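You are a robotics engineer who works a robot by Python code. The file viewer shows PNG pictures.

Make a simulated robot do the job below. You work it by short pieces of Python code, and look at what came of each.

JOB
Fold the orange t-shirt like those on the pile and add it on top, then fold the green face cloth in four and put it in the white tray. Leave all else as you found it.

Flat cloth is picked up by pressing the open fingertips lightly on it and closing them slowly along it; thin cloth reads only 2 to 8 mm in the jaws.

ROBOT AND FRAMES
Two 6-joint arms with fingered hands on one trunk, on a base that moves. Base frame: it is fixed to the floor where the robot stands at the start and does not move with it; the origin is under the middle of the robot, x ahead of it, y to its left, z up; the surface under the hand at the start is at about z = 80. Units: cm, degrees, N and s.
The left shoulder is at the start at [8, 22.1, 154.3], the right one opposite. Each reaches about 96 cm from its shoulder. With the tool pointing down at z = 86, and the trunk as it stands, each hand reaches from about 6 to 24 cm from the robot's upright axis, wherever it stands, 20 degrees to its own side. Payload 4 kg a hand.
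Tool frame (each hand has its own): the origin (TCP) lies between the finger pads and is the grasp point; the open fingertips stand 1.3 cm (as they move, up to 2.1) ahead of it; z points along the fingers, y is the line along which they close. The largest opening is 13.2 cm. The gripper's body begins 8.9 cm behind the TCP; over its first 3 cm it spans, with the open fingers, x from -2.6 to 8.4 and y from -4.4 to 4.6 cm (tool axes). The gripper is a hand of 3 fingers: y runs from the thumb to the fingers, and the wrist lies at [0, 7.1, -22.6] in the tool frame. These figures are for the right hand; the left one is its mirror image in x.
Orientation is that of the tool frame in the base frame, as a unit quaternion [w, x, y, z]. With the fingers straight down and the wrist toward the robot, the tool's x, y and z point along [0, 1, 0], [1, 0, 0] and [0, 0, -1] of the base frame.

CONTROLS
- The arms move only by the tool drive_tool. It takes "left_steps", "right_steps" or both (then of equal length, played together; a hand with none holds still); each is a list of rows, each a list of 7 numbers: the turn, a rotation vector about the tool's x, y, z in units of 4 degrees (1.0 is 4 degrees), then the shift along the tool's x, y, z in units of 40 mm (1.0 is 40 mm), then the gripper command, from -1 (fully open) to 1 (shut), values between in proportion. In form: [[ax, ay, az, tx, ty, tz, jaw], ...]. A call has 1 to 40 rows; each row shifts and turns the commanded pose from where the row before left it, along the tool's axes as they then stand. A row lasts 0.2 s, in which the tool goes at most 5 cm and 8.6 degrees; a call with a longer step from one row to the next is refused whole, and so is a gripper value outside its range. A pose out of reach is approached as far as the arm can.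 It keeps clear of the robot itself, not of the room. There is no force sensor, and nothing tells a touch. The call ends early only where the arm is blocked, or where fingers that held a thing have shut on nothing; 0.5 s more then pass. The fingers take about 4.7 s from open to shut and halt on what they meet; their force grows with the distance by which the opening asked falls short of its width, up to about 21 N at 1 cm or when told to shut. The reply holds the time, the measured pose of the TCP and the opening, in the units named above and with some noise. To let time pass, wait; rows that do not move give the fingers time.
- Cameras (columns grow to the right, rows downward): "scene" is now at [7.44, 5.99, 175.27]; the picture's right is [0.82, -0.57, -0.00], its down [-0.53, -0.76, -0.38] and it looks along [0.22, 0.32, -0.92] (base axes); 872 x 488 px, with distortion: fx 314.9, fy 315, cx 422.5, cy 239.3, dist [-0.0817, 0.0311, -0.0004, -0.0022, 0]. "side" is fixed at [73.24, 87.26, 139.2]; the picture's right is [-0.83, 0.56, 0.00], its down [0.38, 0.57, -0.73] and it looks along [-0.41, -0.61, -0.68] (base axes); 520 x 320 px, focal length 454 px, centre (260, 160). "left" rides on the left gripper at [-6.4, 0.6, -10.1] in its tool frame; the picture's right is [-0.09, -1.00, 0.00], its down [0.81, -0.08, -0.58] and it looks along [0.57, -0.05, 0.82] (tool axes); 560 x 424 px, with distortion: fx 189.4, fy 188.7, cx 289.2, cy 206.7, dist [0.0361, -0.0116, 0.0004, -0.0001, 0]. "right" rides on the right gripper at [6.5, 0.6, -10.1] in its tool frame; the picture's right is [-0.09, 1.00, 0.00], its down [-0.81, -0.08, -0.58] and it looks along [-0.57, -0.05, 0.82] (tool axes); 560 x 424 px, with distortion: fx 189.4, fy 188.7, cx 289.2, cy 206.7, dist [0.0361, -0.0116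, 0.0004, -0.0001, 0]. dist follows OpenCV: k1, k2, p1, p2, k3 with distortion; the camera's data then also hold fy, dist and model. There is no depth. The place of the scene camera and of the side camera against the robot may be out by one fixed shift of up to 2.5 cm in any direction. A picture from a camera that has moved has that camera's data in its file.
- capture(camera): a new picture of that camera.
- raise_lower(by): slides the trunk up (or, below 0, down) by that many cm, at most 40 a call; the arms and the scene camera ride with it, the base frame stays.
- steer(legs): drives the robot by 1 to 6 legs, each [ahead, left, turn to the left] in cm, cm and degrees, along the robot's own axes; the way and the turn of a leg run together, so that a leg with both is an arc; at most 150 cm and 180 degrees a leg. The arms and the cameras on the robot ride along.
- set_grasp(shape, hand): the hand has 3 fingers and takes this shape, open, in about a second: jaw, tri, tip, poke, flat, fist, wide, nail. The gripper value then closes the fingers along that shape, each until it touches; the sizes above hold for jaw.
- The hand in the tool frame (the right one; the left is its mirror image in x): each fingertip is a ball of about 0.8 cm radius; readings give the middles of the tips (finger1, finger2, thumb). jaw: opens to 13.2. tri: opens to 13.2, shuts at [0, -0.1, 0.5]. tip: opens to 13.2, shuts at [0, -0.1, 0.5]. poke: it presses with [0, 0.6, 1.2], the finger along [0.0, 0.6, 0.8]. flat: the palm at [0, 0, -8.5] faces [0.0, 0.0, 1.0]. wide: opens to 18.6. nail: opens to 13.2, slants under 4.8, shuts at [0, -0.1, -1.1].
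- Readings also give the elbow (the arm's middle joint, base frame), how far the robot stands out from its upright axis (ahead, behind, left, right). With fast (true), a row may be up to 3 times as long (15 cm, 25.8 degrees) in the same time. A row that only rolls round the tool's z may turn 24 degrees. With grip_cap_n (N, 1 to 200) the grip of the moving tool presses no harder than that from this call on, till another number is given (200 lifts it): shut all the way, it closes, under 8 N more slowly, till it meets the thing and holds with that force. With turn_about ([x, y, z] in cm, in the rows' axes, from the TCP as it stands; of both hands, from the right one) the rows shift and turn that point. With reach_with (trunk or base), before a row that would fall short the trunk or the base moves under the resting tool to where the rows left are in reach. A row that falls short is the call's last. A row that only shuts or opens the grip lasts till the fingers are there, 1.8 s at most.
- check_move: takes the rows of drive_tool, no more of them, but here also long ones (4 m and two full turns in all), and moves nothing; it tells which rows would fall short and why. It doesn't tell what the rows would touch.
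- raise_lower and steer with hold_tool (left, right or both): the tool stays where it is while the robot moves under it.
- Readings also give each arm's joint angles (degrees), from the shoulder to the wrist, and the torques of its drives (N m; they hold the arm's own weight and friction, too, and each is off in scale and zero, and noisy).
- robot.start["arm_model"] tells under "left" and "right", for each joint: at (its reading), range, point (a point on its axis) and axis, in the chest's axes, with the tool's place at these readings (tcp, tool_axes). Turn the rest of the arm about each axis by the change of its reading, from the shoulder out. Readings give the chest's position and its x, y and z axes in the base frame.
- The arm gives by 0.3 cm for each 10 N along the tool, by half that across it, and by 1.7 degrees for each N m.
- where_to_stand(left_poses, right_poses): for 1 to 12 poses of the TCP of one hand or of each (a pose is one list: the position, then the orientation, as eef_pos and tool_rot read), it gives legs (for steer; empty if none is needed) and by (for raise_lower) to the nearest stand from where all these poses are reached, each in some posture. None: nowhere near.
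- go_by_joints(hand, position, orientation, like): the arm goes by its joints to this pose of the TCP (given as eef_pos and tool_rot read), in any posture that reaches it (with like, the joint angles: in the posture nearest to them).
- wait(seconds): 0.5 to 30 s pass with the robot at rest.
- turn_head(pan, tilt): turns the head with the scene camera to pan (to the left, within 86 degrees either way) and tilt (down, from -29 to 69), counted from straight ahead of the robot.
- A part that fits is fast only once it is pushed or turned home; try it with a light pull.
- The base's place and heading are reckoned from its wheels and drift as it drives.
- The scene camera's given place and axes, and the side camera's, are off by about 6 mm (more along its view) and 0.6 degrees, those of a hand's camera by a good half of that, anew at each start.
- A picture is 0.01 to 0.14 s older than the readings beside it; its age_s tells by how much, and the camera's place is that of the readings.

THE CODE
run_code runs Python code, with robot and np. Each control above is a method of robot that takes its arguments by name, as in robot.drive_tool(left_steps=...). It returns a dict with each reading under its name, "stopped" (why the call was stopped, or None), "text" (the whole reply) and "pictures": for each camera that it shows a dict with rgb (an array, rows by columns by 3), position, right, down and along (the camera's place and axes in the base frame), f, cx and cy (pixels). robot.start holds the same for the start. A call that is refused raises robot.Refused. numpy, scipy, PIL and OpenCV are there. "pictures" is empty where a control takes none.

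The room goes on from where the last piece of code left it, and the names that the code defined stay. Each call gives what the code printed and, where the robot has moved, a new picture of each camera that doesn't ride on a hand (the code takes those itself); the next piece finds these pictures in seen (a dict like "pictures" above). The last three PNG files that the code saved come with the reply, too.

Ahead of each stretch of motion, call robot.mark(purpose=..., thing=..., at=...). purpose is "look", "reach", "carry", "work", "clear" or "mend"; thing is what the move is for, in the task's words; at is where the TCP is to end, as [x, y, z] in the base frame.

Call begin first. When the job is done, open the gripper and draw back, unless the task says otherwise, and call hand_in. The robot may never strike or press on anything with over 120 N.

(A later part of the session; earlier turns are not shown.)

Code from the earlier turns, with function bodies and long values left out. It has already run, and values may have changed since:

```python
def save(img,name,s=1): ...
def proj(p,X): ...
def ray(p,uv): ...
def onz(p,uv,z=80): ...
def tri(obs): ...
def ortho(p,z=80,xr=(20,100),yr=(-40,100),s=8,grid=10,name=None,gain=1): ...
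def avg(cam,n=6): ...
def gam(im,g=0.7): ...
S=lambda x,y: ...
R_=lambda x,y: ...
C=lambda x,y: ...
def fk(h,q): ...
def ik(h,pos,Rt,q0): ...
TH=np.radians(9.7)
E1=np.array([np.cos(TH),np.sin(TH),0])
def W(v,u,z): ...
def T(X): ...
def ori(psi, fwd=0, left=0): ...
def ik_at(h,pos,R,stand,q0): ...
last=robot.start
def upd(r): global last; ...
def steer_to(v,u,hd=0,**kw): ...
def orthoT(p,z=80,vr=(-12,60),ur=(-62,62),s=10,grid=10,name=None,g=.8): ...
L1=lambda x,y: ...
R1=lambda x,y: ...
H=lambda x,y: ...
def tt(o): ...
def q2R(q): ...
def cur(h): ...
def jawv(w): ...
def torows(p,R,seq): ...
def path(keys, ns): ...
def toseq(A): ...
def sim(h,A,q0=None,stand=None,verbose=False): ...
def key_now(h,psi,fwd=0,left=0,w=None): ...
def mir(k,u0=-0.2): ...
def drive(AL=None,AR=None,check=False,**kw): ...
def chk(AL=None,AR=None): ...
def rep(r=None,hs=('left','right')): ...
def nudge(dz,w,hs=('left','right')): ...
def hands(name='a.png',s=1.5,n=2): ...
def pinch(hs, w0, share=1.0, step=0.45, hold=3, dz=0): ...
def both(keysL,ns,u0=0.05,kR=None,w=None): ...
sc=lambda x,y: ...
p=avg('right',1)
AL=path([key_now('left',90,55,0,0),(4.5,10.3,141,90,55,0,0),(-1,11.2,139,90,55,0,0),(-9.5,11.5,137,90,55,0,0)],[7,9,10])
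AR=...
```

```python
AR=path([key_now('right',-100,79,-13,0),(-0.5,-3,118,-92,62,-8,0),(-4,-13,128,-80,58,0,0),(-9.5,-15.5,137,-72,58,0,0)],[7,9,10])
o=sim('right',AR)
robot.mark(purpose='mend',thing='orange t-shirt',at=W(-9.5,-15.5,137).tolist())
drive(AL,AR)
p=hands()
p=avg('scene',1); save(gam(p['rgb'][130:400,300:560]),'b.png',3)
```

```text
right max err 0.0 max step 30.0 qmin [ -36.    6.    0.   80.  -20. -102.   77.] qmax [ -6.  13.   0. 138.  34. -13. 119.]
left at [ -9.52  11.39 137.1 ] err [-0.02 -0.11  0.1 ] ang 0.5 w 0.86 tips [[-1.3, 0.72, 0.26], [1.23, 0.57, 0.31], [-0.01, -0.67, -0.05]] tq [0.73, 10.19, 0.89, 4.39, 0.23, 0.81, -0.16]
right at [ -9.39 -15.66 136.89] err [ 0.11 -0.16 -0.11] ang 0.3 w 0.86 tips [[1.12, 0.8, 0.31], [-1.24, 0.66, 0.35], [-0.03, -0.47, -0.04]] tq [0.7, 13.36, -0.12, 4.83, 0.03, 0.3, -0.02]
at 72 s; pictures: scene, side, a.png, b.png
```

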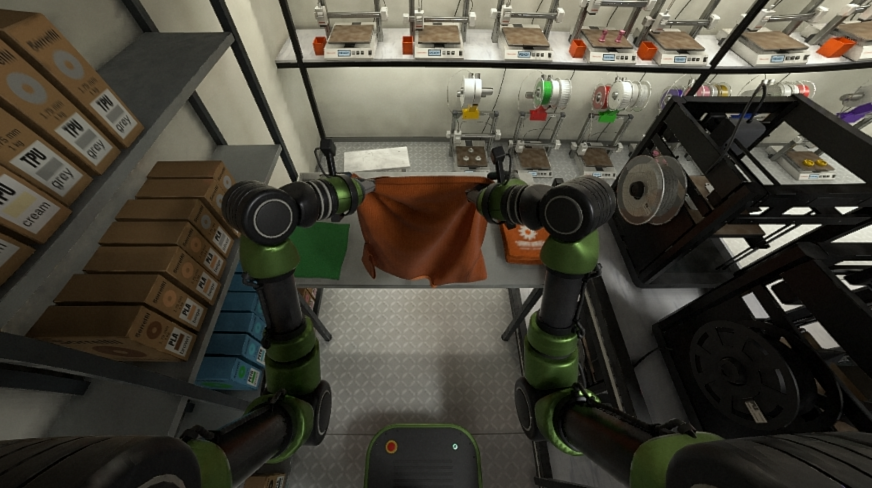

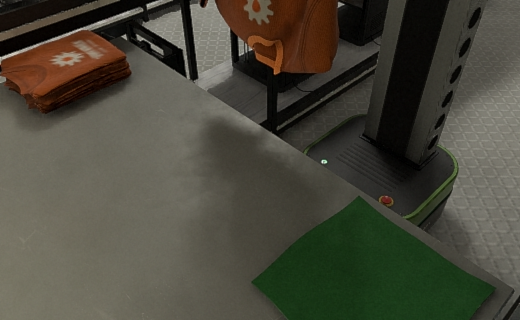

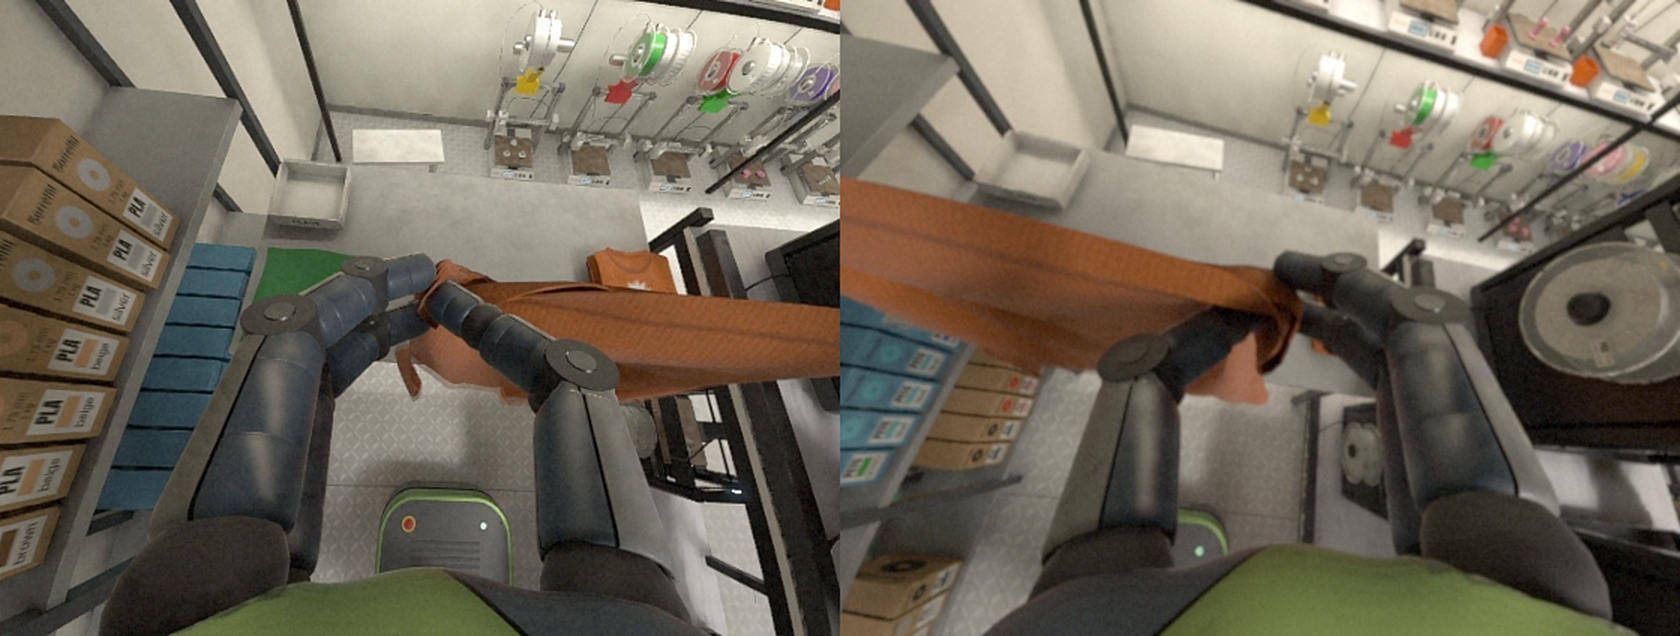

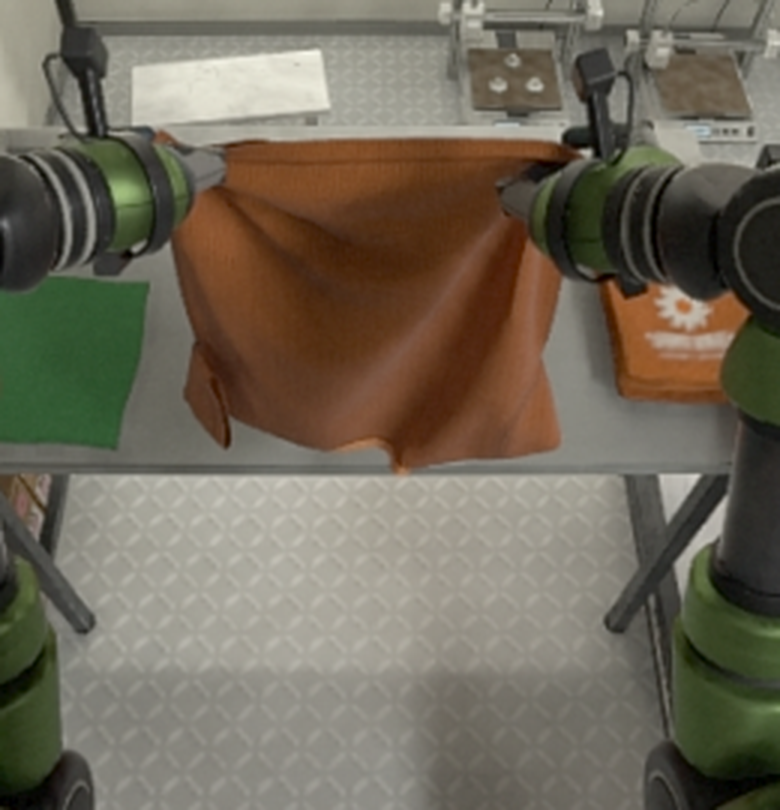

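```python
P4={c:avg(c,2) for c in ['side','left','scene']}
save(gam(P4['side']['rgb'][0:100,180:360]),'a.png',6)
save(gam(P4['left']['rgb'][150:290,260:500]),'b.png',5)
for uv in [(200,2),(215,0),(235,30),(278,68),(252,42),(330,70)]:
    d=ray(P4['side'],uv)[0]; o=P4['side']['position']; 
    print(uv,[T(o+(v-T(o)[0])/(d@E1)*d).round(1).tolist() for v in (-14,-9.5,-5,0)])
```

```text
(200, 2) [[-14.0, -30.2, 93.7], [-9.5, -23.9, 97.1], [-5.0, -17.7, 100.5], [0.0, -10.7, 104.3]]
(215, 0) [[-14.0, -24.4, 96.0], [-9.5, -18.6, 99.3], [-5.0, -12.8, 102.5], [-0.0, -6.3, 106.0]]
(235, 30) [[-14.0, -17.9, 91.2], [-9.5, -12.6, 94.8], [-5.0, -7.2, 98.4], [-0.0, -1.3, 102.3]]
(278, 68) [[-14.0, -4.3, 87.6], [-9.5, 0.1, 91.4], [-5.0, 4.4, 95.3], [0.0, 9.2, 99.6]]
(252, 42) [[-14.0, -12.4, 90.5], [-9.5, -7.4, 94.1], [-5.0, -2.5, 97.7], [0.0, 3.0, 101.8]]
(330, 70) [[-14.0, 9.3, 93.2], [-9.5, 12.6, 96.7], [-5.0, 15.9, 100.1], [0.0, 19.6, 103.9]]
at 76 s; pictures: a.png, b.png
```

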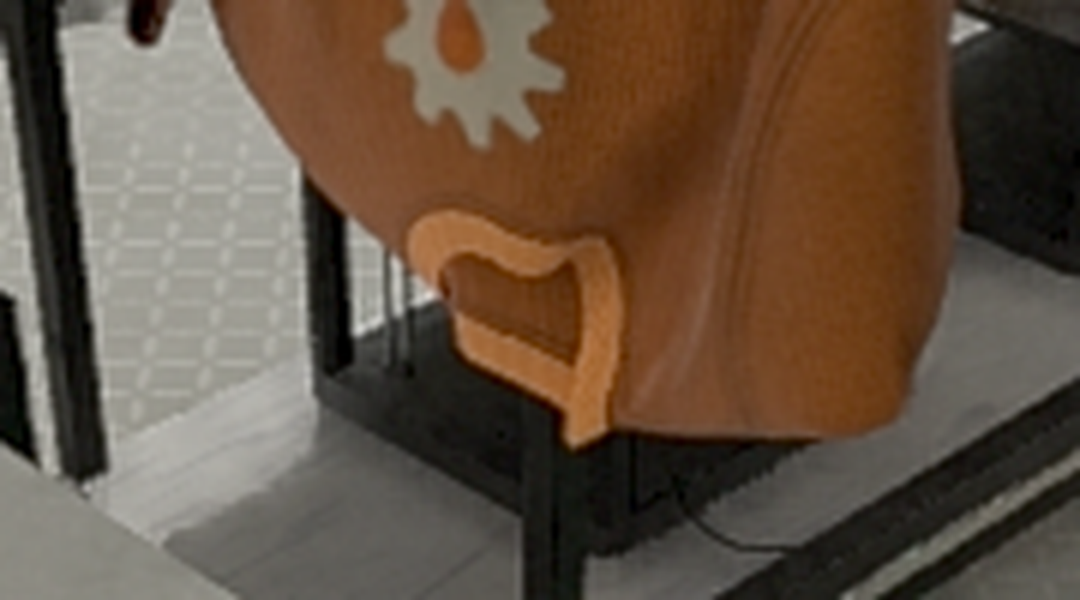

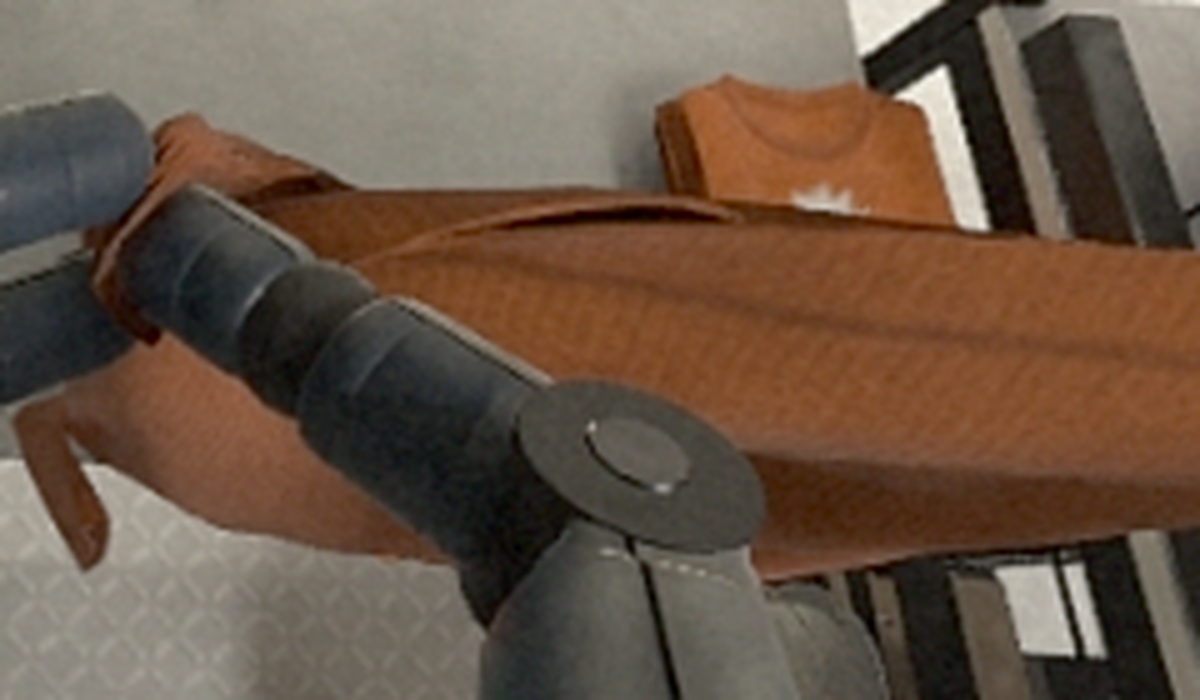

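```python
robot.mark(purpose='work',thing='orange t-shirt',at=W(-9.5,11.3,101).tolist())
upd(robot.raise_lower(by=-21)); rep()
AL=path([key_now('left',90,55,0,0),(-10.5,11.2,100,90,25,0,0)],[10])
AR=path([key_now('right',-72,58,0,0),(-10.5,-15.6,100,-78,28,0,0)],[10])
sim('left',AL);o=sim('right',AR)
drive(AL,AR); print(last['chest position'],last['left_elbow'],last['stands out'])
```

```text
l [ -9.5   11.38 116.19] w 0.86 tipz [ 0.26  0.31 -0.05] tipy [ 0.72  0.57 -0.67] tq [ 0.95  9.88  0.86  4.33  0.26  0.92 -0.26]
r [ -9.39 -15.6  116.04] w 0.83 tipz [ 0.31  0.35 -0.04] tipy [ 0.8   0.66 -0.47] tq [ 0.79 12.54 -0.25  4.69  0.06  0.39 -0.08]
left max err 0.0 max step 2.6 qmin [  -0.   10.    0.  119.   40. -102.   94.] qmax [ -0.  11.   0. 138.  41. -95. 100.]
right max err 0.0 max step 2.5 qmin [  -6.   11.    0.  119.   35. -105.   82.] qmax [  -5.   13.    0.  137.   39. -103.   92.]
left at [-10.51  11.32  99.81] err [-0.01  0.12 -0.19] ang 0.2 w 0.86 tips [[-1.3, 0.72, 0.26], [1.15, 0.54, 0.21], [-0.01, -0.67, -0.05]] tq [1.13, 11.03, 0.88, 5.09, 0.48, 0.61, -0.18]
right at [-10.57 -15.58  99.9 ] err [-0.07  0.02 -0.1 ] ang 0.2 w 0.83 tips [[1.21, 0.6, 0.31], [-1.24, 0.66, 0.35], [-0.03, -0.47, -0.04]] tq [1.09, 13.73, -0.4, 5.87, 0.22, 0.07, -0.04]
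[-28.73, 11.48, 137.33] [-14.8, 36.3, 101.1] [60.0, 29.0, 29.0, 30.0]
at 83 s; pictures: scene, side
```

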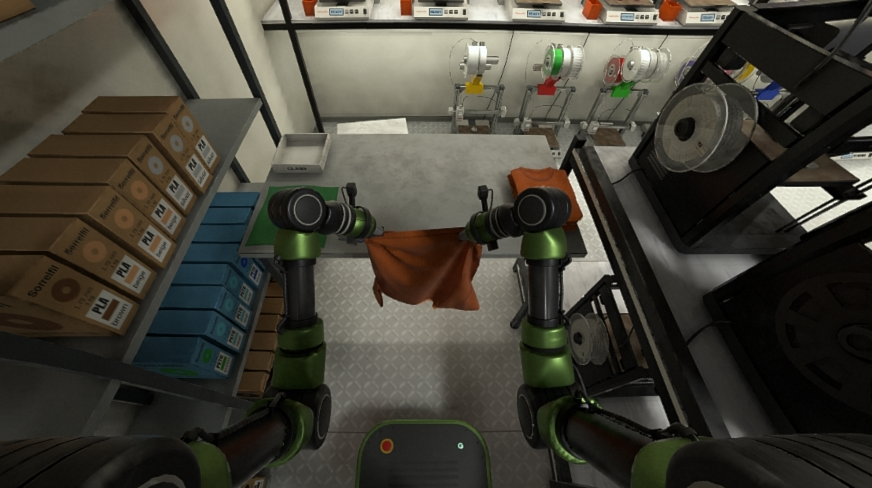

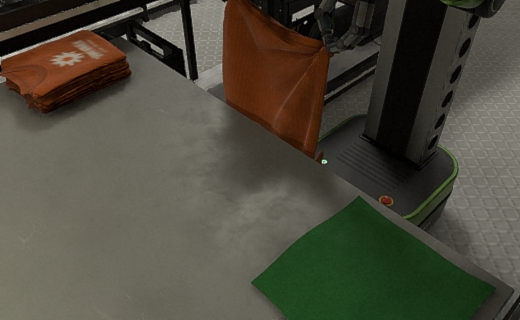

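```python
robot.mark(purpose='work',thing='orange t-shirt',at=W(30,10,100).tolist())
steer_to(-26,-4.8); rep()
p=avg('scene',1); save(gam(p['rgb'][170:440,290:570]),'b.png',3)
```

```text
stand [-26.88  -4.34   0.  ] 0.20000000000000107
l [29.87 10.63 99.8 ] w 0.86 tipz [ 0.26  0.3  -0.05] tipy [ 0.72  0.64 -0.67] tq [ 0.82 10.93  0.84  5.54  0.46  0.39 -0.06]
r [ 29.81 -16.29  99.85] w 0.83 tipz [ 0.31  0.35 -0.04] tipy [ 0.6   0.66 -0.47] tq [ 0.9  13.16 -0.35  6.02  0.21 -0.05  0.03]
at 87 s; pictures: scene, side, b.png
```

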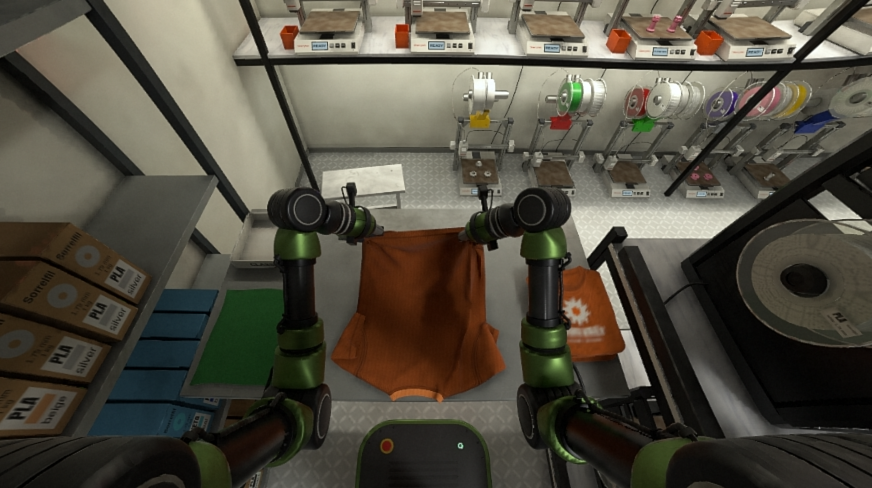

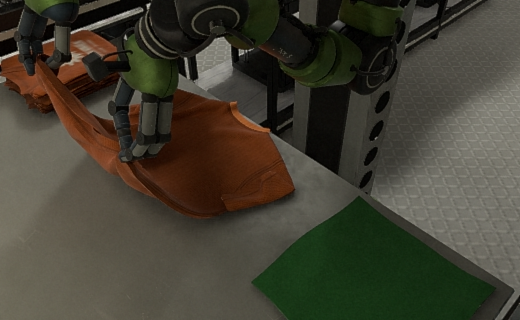

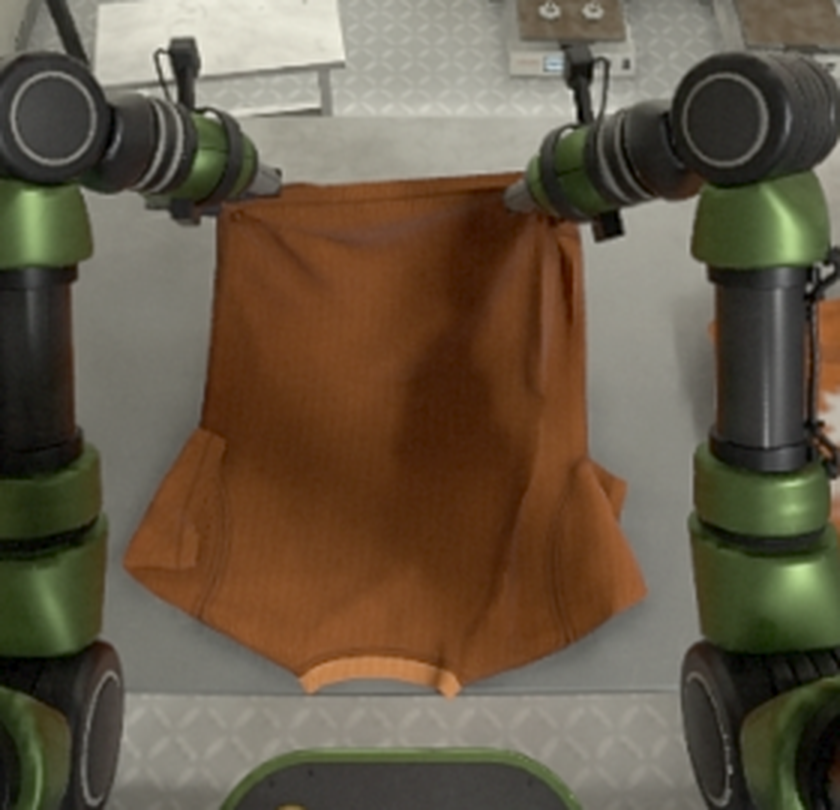

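```python
robot.mark(purpose='work',thing='orange t-shirt',at=W(43,10.8,83.5).tolist())
AL=path([key_now('left',90,25,0,0),(37,10.7,92,90,14,0,0),(42.8,10.8,83.6,90,3,0,0)],[7,8])
AR=path([key_now('right',-78,28,0,0),(36.7,-16.3,92,-82,16,0,0),(42.2,-16.5,83.6,-86,4,0,0)],[7,8])
sim('left',AL);o=sim('right',AR); chk(AL,AR)
```

```text
left max err 0.0 max step 6.5 qmin [  -0.   12.    0.   50.   40. -101.   87.] qmax [ -0.  39.   0. 115.  41. -87.  99.]
right max err 0.0 max step 5.9 qmin [  -4.   13.    0.   53.   39. -104.   87.] qmax [ -3.  38.   0. 115.  40. -88.  92.]
left n 15 max turn 1.9 max shift 1.6
right n 15 max turn 2.0 max shift 1.6
every row is in reach
at 87 s; pictures: scene, side
```

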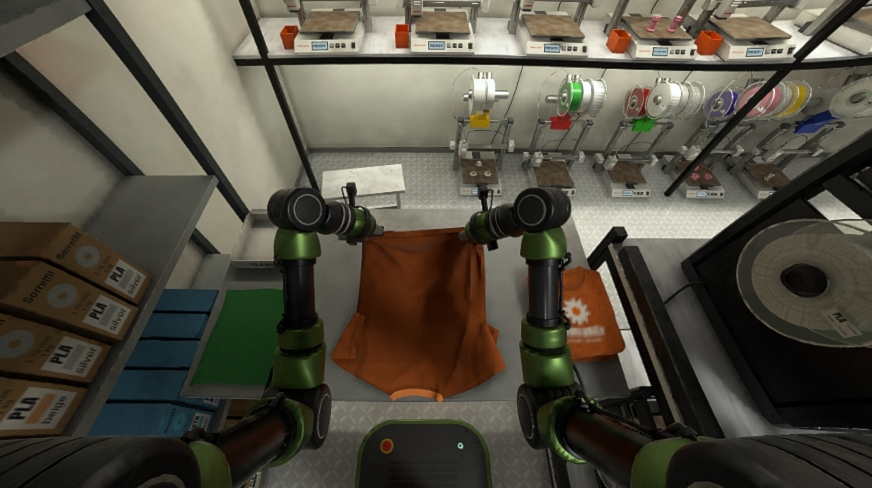

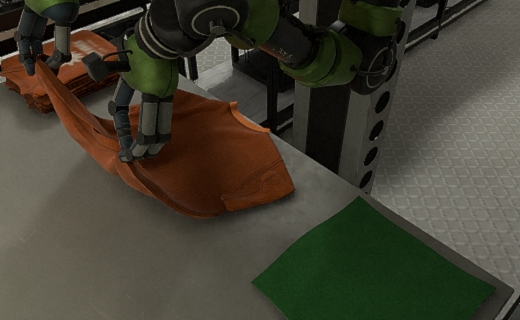

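```python
drive(AL,AR)
p=hands()
def fixscene(p):
    q=dict(p); q['cx']=p['cx']+SOFF[0]; q['cy']=p['cy']+SOFF[1]; return q
SOFF=[2.0,2.7]
p=fixscene(avg('scene',3)); orthoT(p,z=80.5,vr=(-8,56),ur=(-40,40),s=13,grid=5,name='b.png');
```

```text
left at [42.81 10.75 83.68] err [ 0.01 -0.05  0.08] ang 0.5 w 0.86 tips [[-1.3, 0.72, 0.26], [1.27, 0.57, 0.23], [-0.01, -0.67, -0.05]] tq [0.92, 19.47, 0.85, 5.51, 0.51, 0.12, -0.09]
right at [ 42.17 -16.45  83.69] err [-0.03  0.05  0.09] ang 0.3 w 0.83 tips [[1.21, 0.6, 0.31], [-1.24, 0.66, 0.35], [-0.03, -0.47, -0.04]] tq [1.0, 21.91, -0.1, 6.3, 0.38, -0.27, -0.02]
at 91 s; pictures: scene, side, a.png, b.png
```

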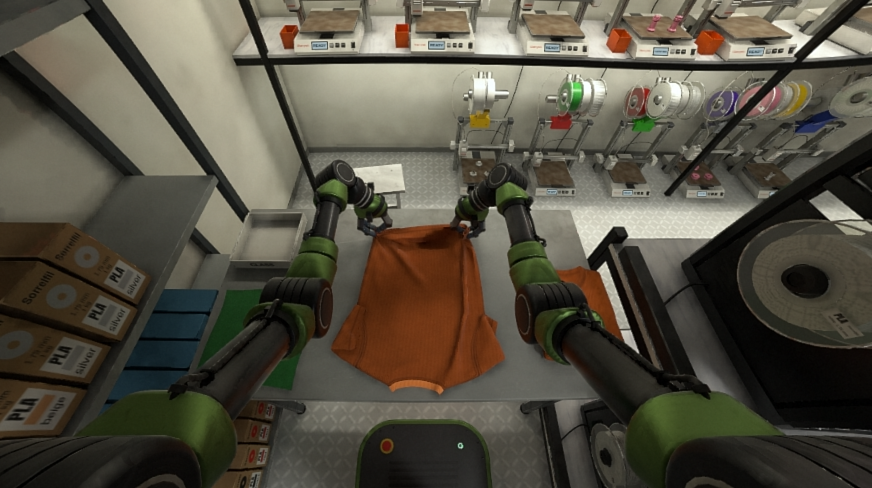

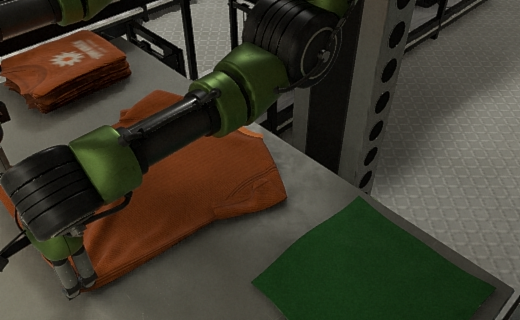

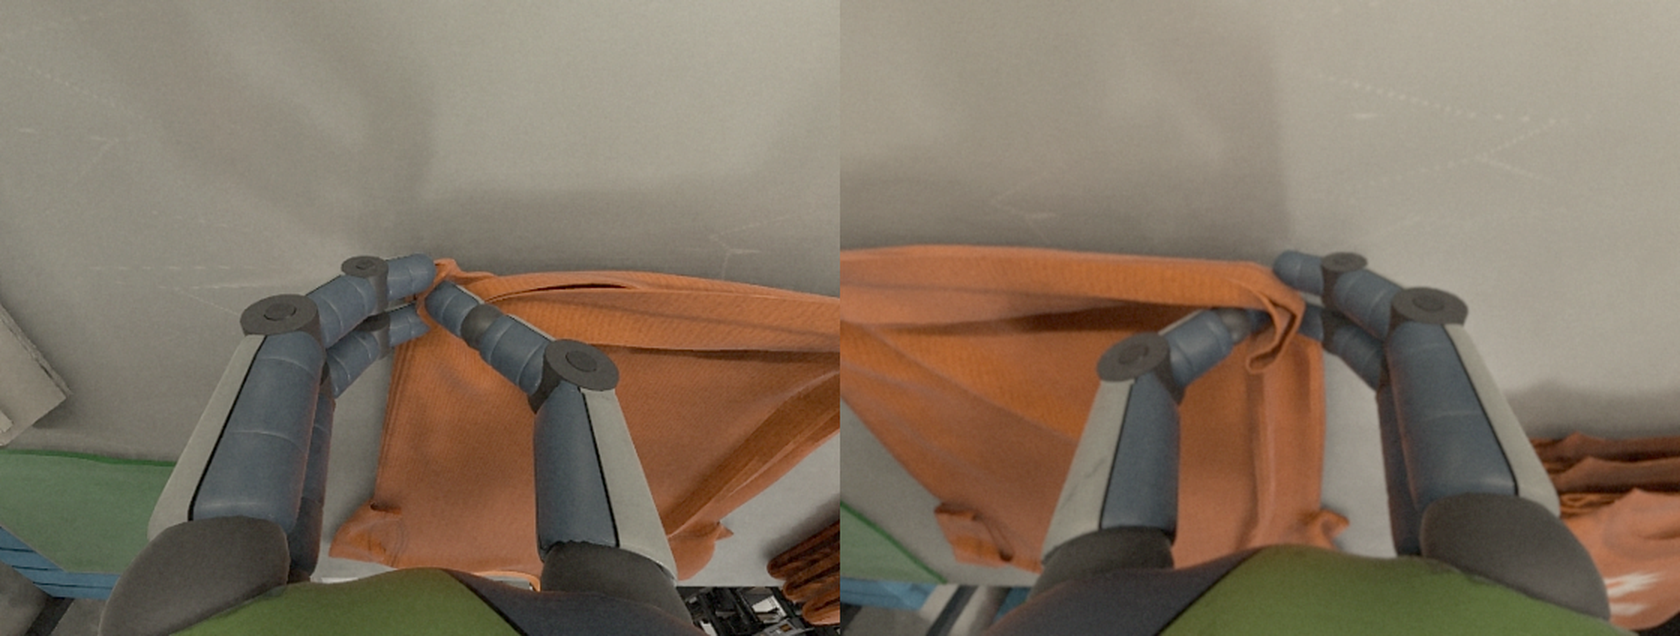

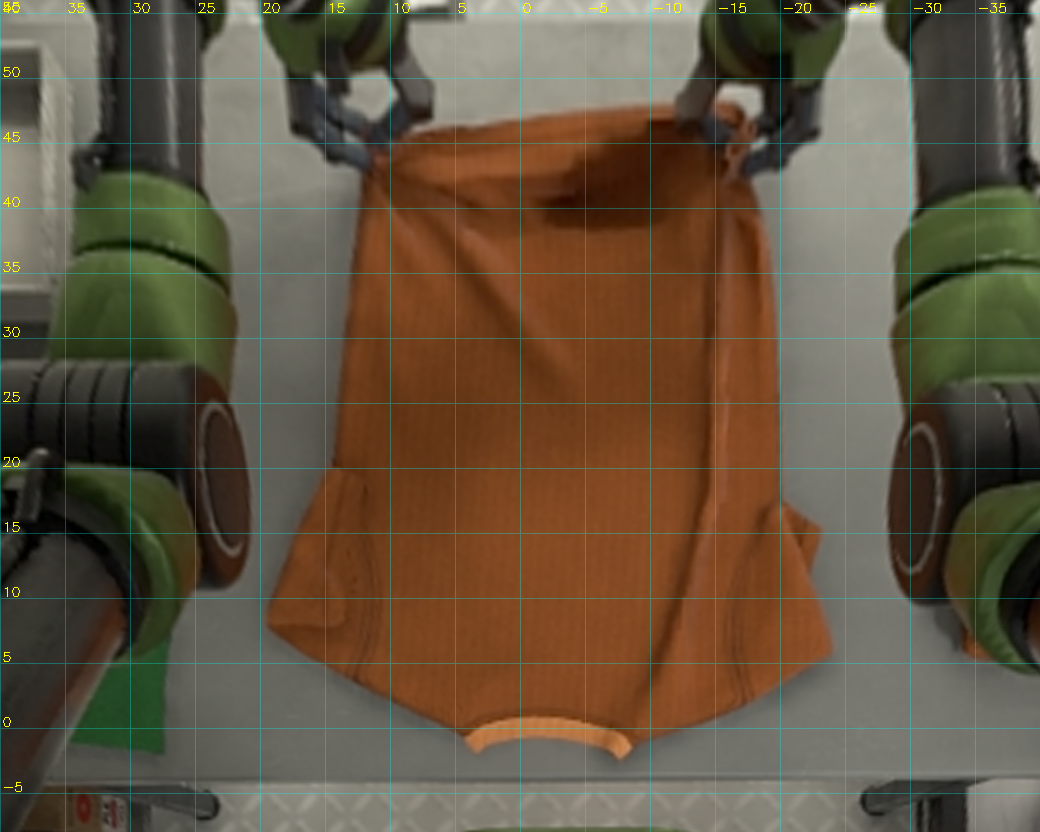

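```python
robot.mark(purpose='clear',thing='orange t-shirt',at=W(44,14,91).tolist())
AL=path([key_now('left',90,3,0,0),(43.6,11.8,83.2,90,3,0,2.2),(44.6,13,84,90,3,0,4),(44,15,92,90,8,0,4.5)],[4,4,5])
AR=path([key_now('right',-86,4,0,0),(43,-17.5,83.2,-86,4,0,2.2),(43.6,-19,84,-86,4,0,4.4),(43,-20,92,-90,8,0,4.5)],[4,4,5])
drive(AL,AR)
p=hands()
p=fixscene(avg('scene',3)); orthoT(p,z=80.5,vr=(-8,56),ur=(-40,40),s=13,grid=5,name='b.png');
```

```text
left at [43.98 15.04 91.92] err [-0.02  0.04 -0.08] ang 0.5 w 4.45 tips [[-1.24, 3.01, 0.58], [1.24, 3.08, 0.59], [-0.01, -3.17, 0.36]] tq [0.63, 20.02, 0.84, 5.8, 0.48, 0.01, -0.01]
right at [ 42.99 -20.01  91.95] err [-0.01 -0.01 -0.05] ang 0.4 w 4.42 tips [[1.24, 2.98, 0.44], [-1.2, 2.96, 0.51], [0.0, -3.13, 0.39]] tq [1.31, 22.5, -0.33, 6.61, 0.36, -0.36, 0.1]
at 94 s; pictures: scene, side, a.png, b.png
```

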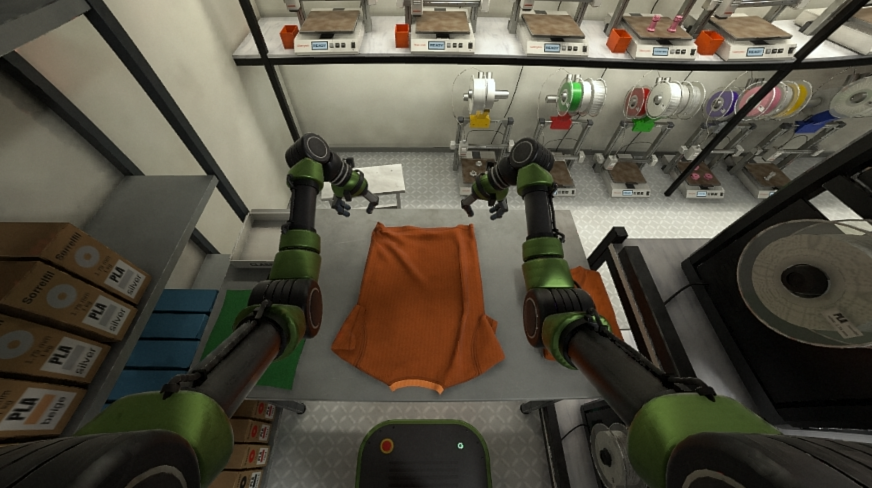

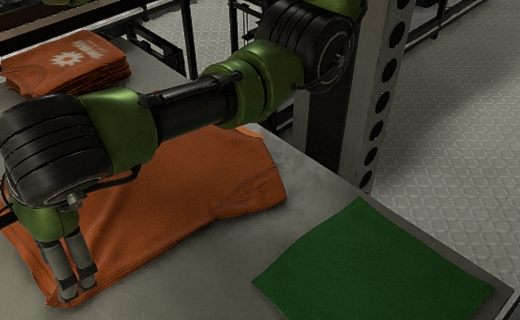

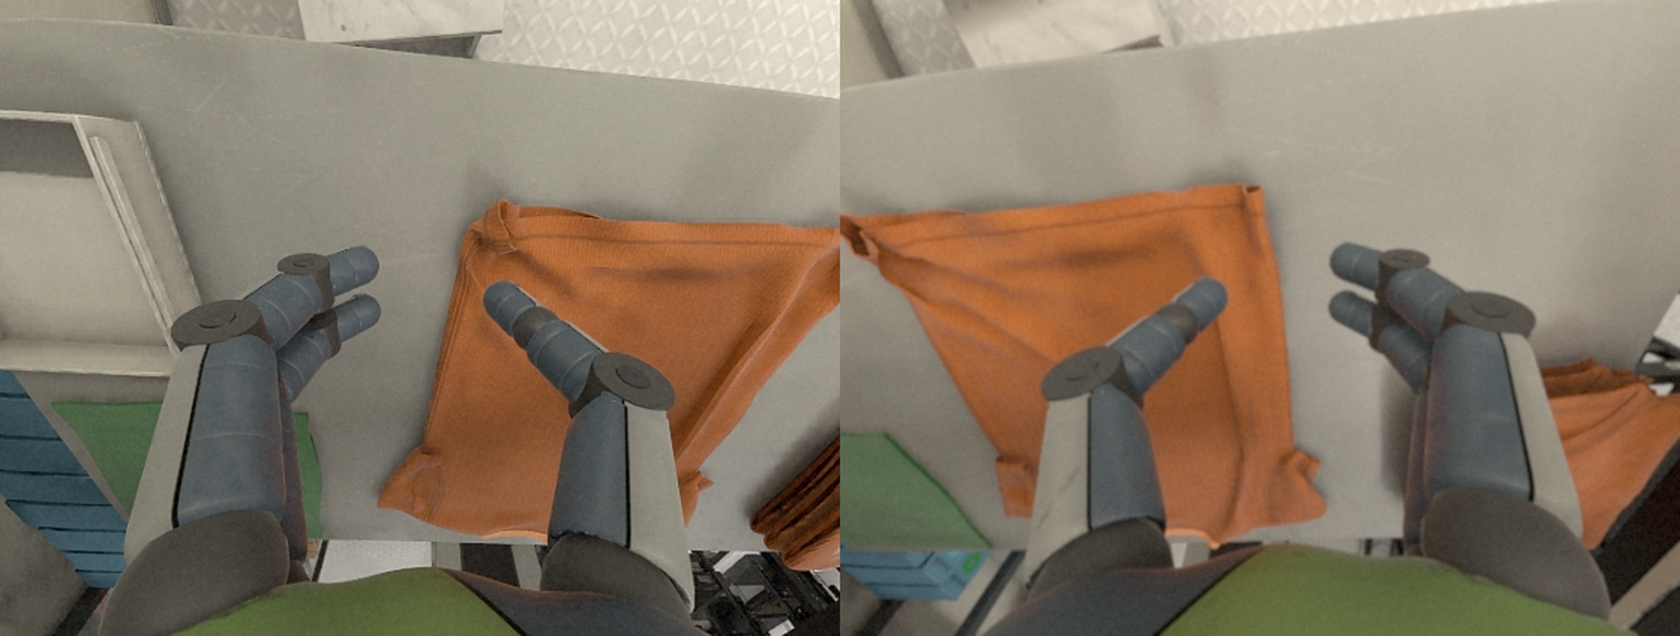

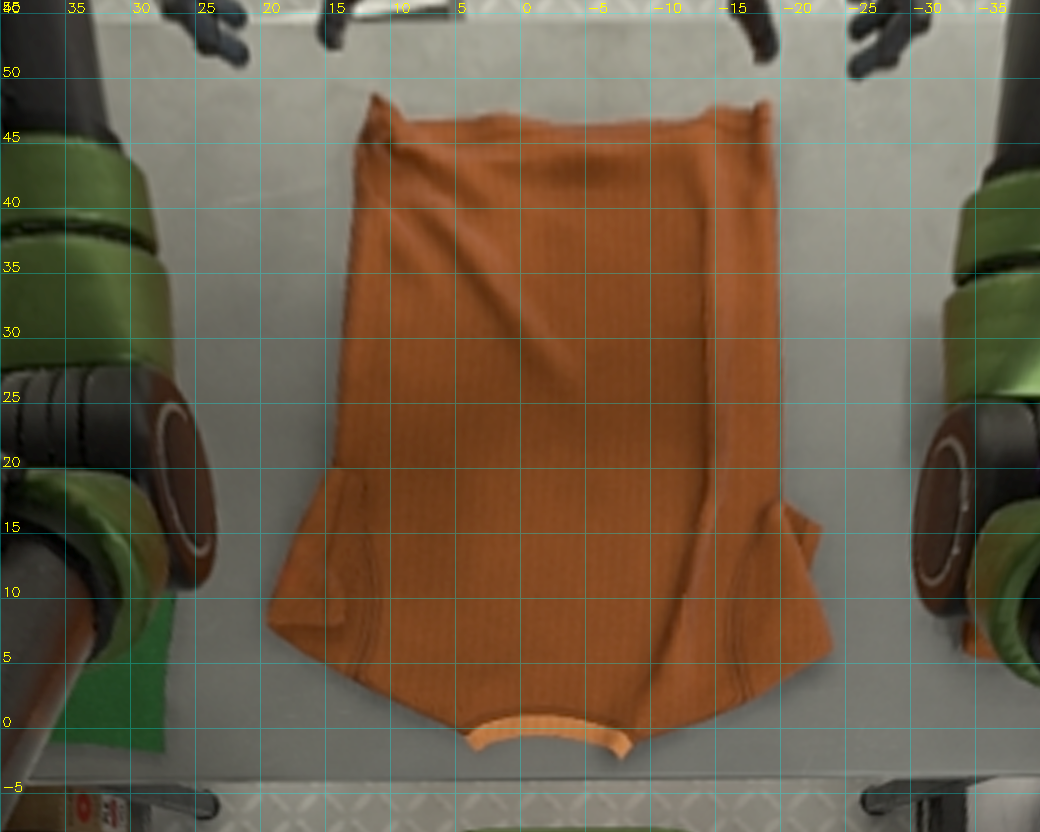

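```python
P5={c:avg(c,3) for c in ['left','right','side']}
save(gam(P5['left']['rgb'][110:370,230:420]),'a.png',4)
save(gam(P5['side']['rgb'][120:320,20:310],.6),'b.png',4)
print('cornerL',tt([(P5['left'],L1(503,203)),(P5['right'],R1(846,218))]))
st=(-25.5,-2.2,137.3,18)
kL=[(7.5,15.5,81.5,90,0,0,0),(7.5,11,89,90,0,5,0),(7.5,3,90,90,0,15,0),(7.5,-3,84,90,0,20,0)]
kR=[(44.5,11,81.5,-90,0,0,0),(44.5,9,87,-90,0,5,0),(44.5,4,87,-90,0,15,0),(44.5,-1,84,-90,0,20,0)]
oL=sim('left',path(kL,[2,2,2]),q0=[0,-10,0,110,40,-90,90],stand=st,verbose=True)
oR=sim('right',np.vstack([kR[0],path(kR,[2,2,2])]),q0=[0,40,0,40,40,-80,90],stand=st,verbose=True)
```

```text
cornerL (array([46.96, 10.49, 81.64]), [0.04, 0.04])
[ 7.5 13.6 86.4 90.   0.   2.   0. ] [ -20.   -7.    0.  119.   40. -106.  106.] 0.0 elb [-26.  21. 100.] wr [  7.  20. 109.]
[ 7.5 11.  89.  90.   0.   5.   0. ] [ -27.   -5.    0.  122.   37. -108.  113.] 0.0 elb [-24.  21. 100.] wr [  7.  16. 112.]
[ 7.5  7.1 89.7 90.   0.  10.   0. ] [ -36.   -2.    0.  121.   30. -107.  120.] 0.0 elb [-23.  20. 100.] wr [  7.  10. 113.]
[ 7.5  3.  90.  90.   0.  15.   0. ] [ -46.    2.    0.  118.   23. -106.  127.] 0.0 elb [-20.  19. 100.] wr [  7.   4. 114.]
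[ 7.5 -0.2 88.2 90.   0.  18.   0. ] [ -51.    4.    0.  112.   19. -103.  130.] 0.0 elb [-20.  17. 100.] wr [  7.  -0. 112.]
[ 7.5 -3.  84.  90.   0.  20.   0. ] [-56.   6.   0. 103.  16. -96. 131.] 0.0 elb [-19.  17. 100.] wr [  7.  -4. 108.]
left max err 0.0 max step 19.9 qmin [ -56.   -7.    0.  103.   16. -108.  106.] qmax [-20.   6.   0. 122.  40. -96. 131.]
[ 44.5  11.   81.5 -90.    0.    0.    0. ] [ -6.  41.   0.  42.  39. -70. 105.] 0.0 elb [ 14. -10. 112.] wr [ 45.   4. 104.]
[ 44.5  10.3  85.3 -90.    0.    2.    0. ] [ -5.  38.   0.  53.  39. -76. 108.] 0.0 elb [ 13. -11. 110.] wr [ 45.   2. 108.]
[ 44.5   9.   87.  -90.    0.    5.    0. ] [ -3.  36.   0.  59.  42. -80. 109.] 0.0 elb [ 12. -12. 109.] wr [ 45.  -0. 109.]
[ 44.5   6.8  87.  -90.    0.   10.    0. ] [  1.  34.   0.  62.  48. -81. 105.] 0.0 elb [ 12. -14. 108.] wr [ 45.  -4. 108.]
[ 44.5   4.   87.  -90.    0.   15.    0. ] [  6.  31.   0.  64.  54. -83. 102.] 0.0 elb [ 11. -16. 107.] wr [ 45.  -9. 107.]
[ 44.5   1.5  86.1 -90.    0.   18.    0. ] [  9.  30.   0.  63.  57. -84.  98.] 0.0 elb [ 11. -18. 107.] wr [ 45. -12. 105.]
[ 44.5  -1.   84.  -90.    0.   20.    0. ] [ 12.  30.   0.  60.  60. -85.  93.] 0.0 elb [ 10. -19. 107.] wr [ 45. -15. 103.]
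right max err 0.0 max step 14.6 qmin [ -6.  30.   0.  42.  39. -85.  93.] qmax [ 12.  41.   0.  64.  60. -70. 109.]
at 94 s; pictures: a.png, b.png
```

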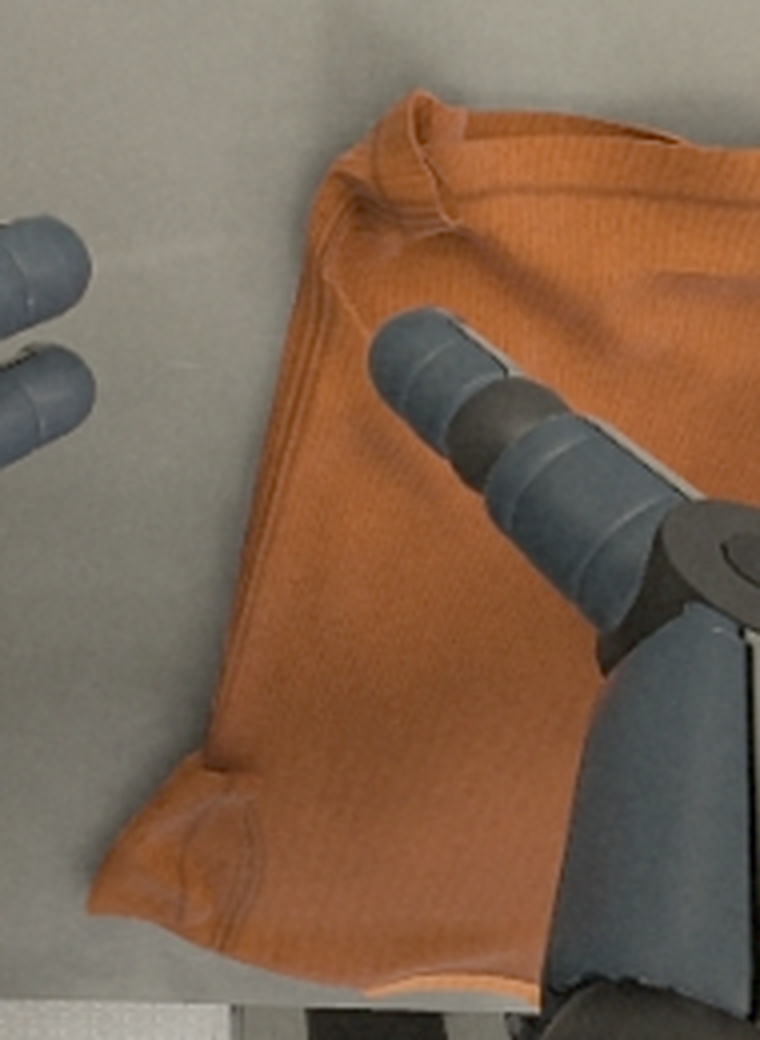

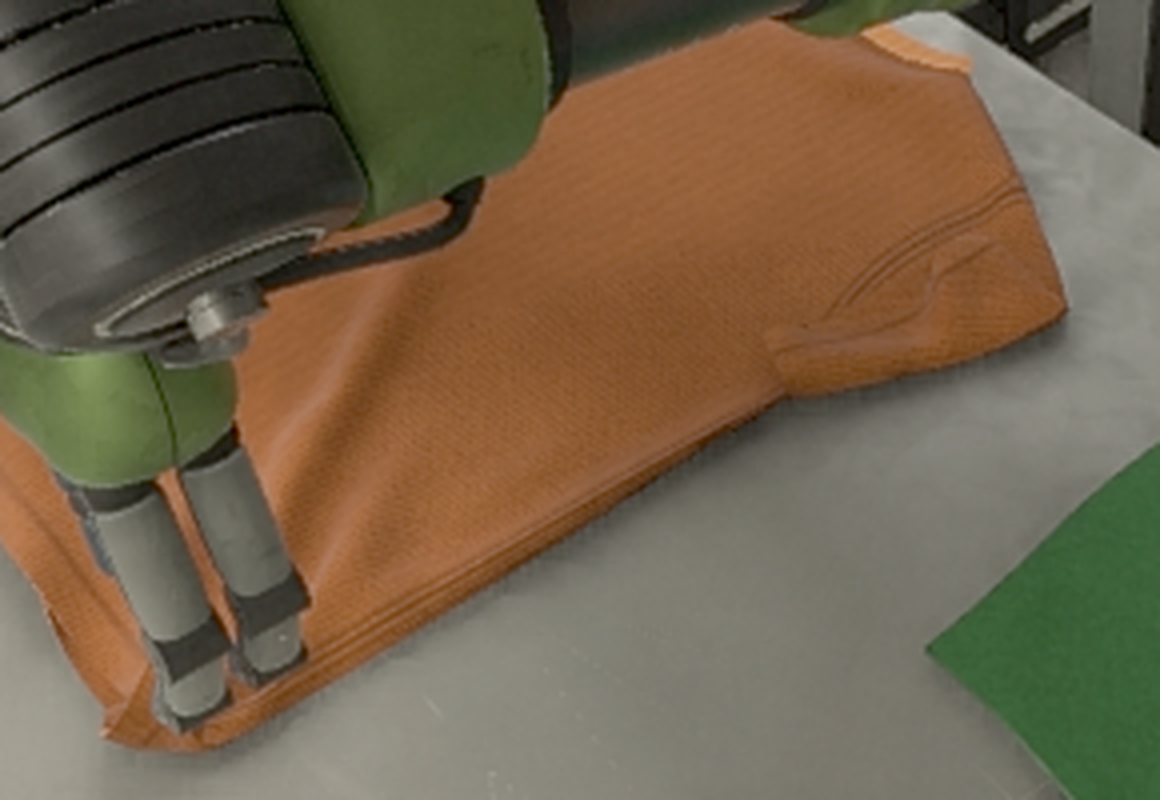

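```python
def stand_now():
    x,y,h=last['robot x, y, heading']; t=T([x,y,0]); return t[0],t[1],h-np.degrees(TH)
def pre(key,st2):
    # the key that, from the present stand, becomes `key` after steering to st2=(v,u,hd)
    v,u,h=stand_now(); a=np.radians(h-st2[2]); M=np.array([[np.cos(a),-np.sin(a)],[np.sin(a),np.cos(a)]])
    p=M@(np.array(key[:2])-st2[:2])+[v,u]; t=M@np.array(key[4:6])
    return (p[0],p[1],key[2],key[3]+np.degrees(a),t[0],t[1],key[6])
st2=(-25.5,-2.2,18)
kL=pre((9,17.5,89,90,0,0,3.8),st2); kR=pre((44,10,89,-90,0,0,5.2),st2); print(np.round(kL,1),np.round(kR,1))
AL=path([key_now('left',90,8,0),(26,9,92,82,8,0,4.2),kL],[6,7]); AR=path([key_now('right',-90,8,0),kR],[13])
sim('left',AL);sim('right',AR); chk(AL,AR)
```

```text
[12.   3.9 89.  72.2  0.   0.   3.8] [  43.   -14.    89.  -107.8    0.     0.     5.2]
left max err 0.0 max step 9.1 qmin [ -12.   -3.    0.   76.   41. -114.   93.] qmax [   3.   32.    0.  120.   44. -100.  104.]
right max err 0.0 max step 1.9 qmin [ -5.  35.   0.  62.  36. -95.  96.] qmax [  0.  37.   0.  70.  40. -83. 114.]
left n 13 max turn 2.2 max shift 3.6
right n 13 max turn 1.7 max shift 0.5
every row is in reach
at 94 s; pictures: scene, side
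```

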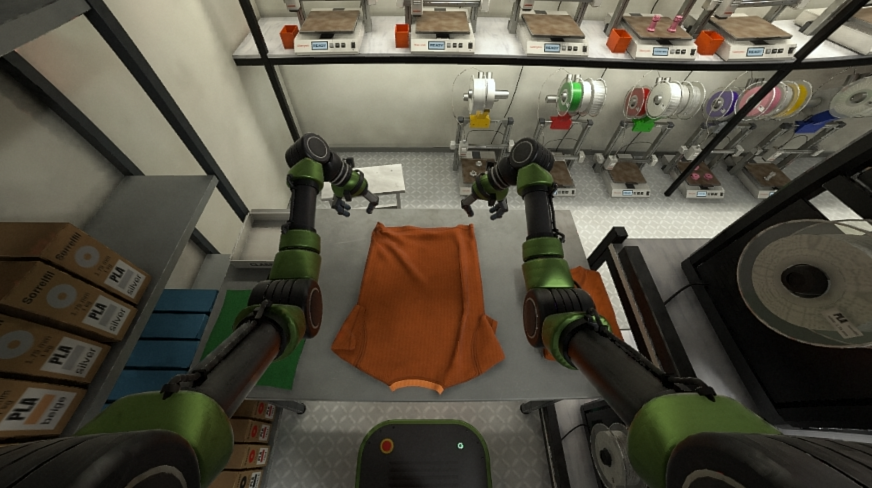

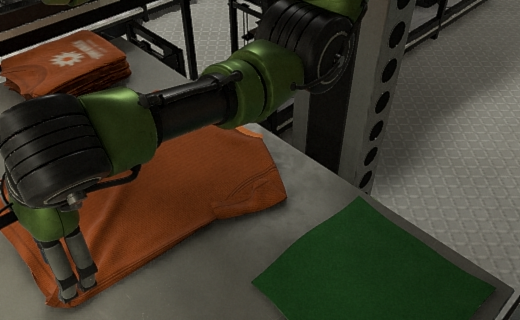

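```python
robot.mark(purpose='reach',thing='orange t-shirt',at=W(9,17.5,89).tolist())
drive(AL,AR)
steer_to(*st2); rep()
p=hands(n=3)
save(np.hstack([orthoT(p['left'],z=80.8,vr=(-6,24),ur=(0,30),s=25,grid=2),orthoT(p['right'],z=80.8,vr=(24,54),ur=(-6,24),s=25,grid=2)]),'b.png')
print(last['left_joint angles'],last['right_joint angles'])
```

```text
left at [11.93  3.95 89.01] err [-0.08  0.09  0.01] ang 0.4 w 3.9 tips [[-1.09, 2.7, 0.5], [1.18, 2.64, 0.48], [0.01, -2.79, 0.42]] tq [1.06, 7.23, 0.72, 5.63, 0.49, 0.01, 0.0]
right at [ 43.11 -14.    88.99] err [ 0.07 -0.02 -0.01] ang 0.4 w 5.15 tips [[1.22, 3.32, 0.49], [-1.17, 3.41, 0.51], [-0.07, -3.54, 0.45]] tq [0.87, 22.04, -0.25, 6.87, 0.33, -0.31, 0.13]
stand [-25.38  -2.35   0.  ] 18.400000000000002
l [ 8.82 17.64 89.03] w 3.9 tipz [0.5  0.48 0.42] tipy [ 2.7   2.64 -2.79] tq [ 0.83  7.62  0.96  5.49  0.38  0.02 -0.04]
r [43.95 10.21 88.98] w 5.18 tipz [0.49 0.51 0.45] tipy [ 3.32  3.41 -3.54] tq [ 0.93 22.96 -0.21  6.38  0.41 -0.16  0.05]
[-12.4, -3.7, 0.0, 120.4, 44.3, -113.6, 103.5] [-5.2, 36.4, 0.0, 63.9, 36.2, -83.0, 114.3]
at 99 s; pictures: scene, side, a.png, b.png
```

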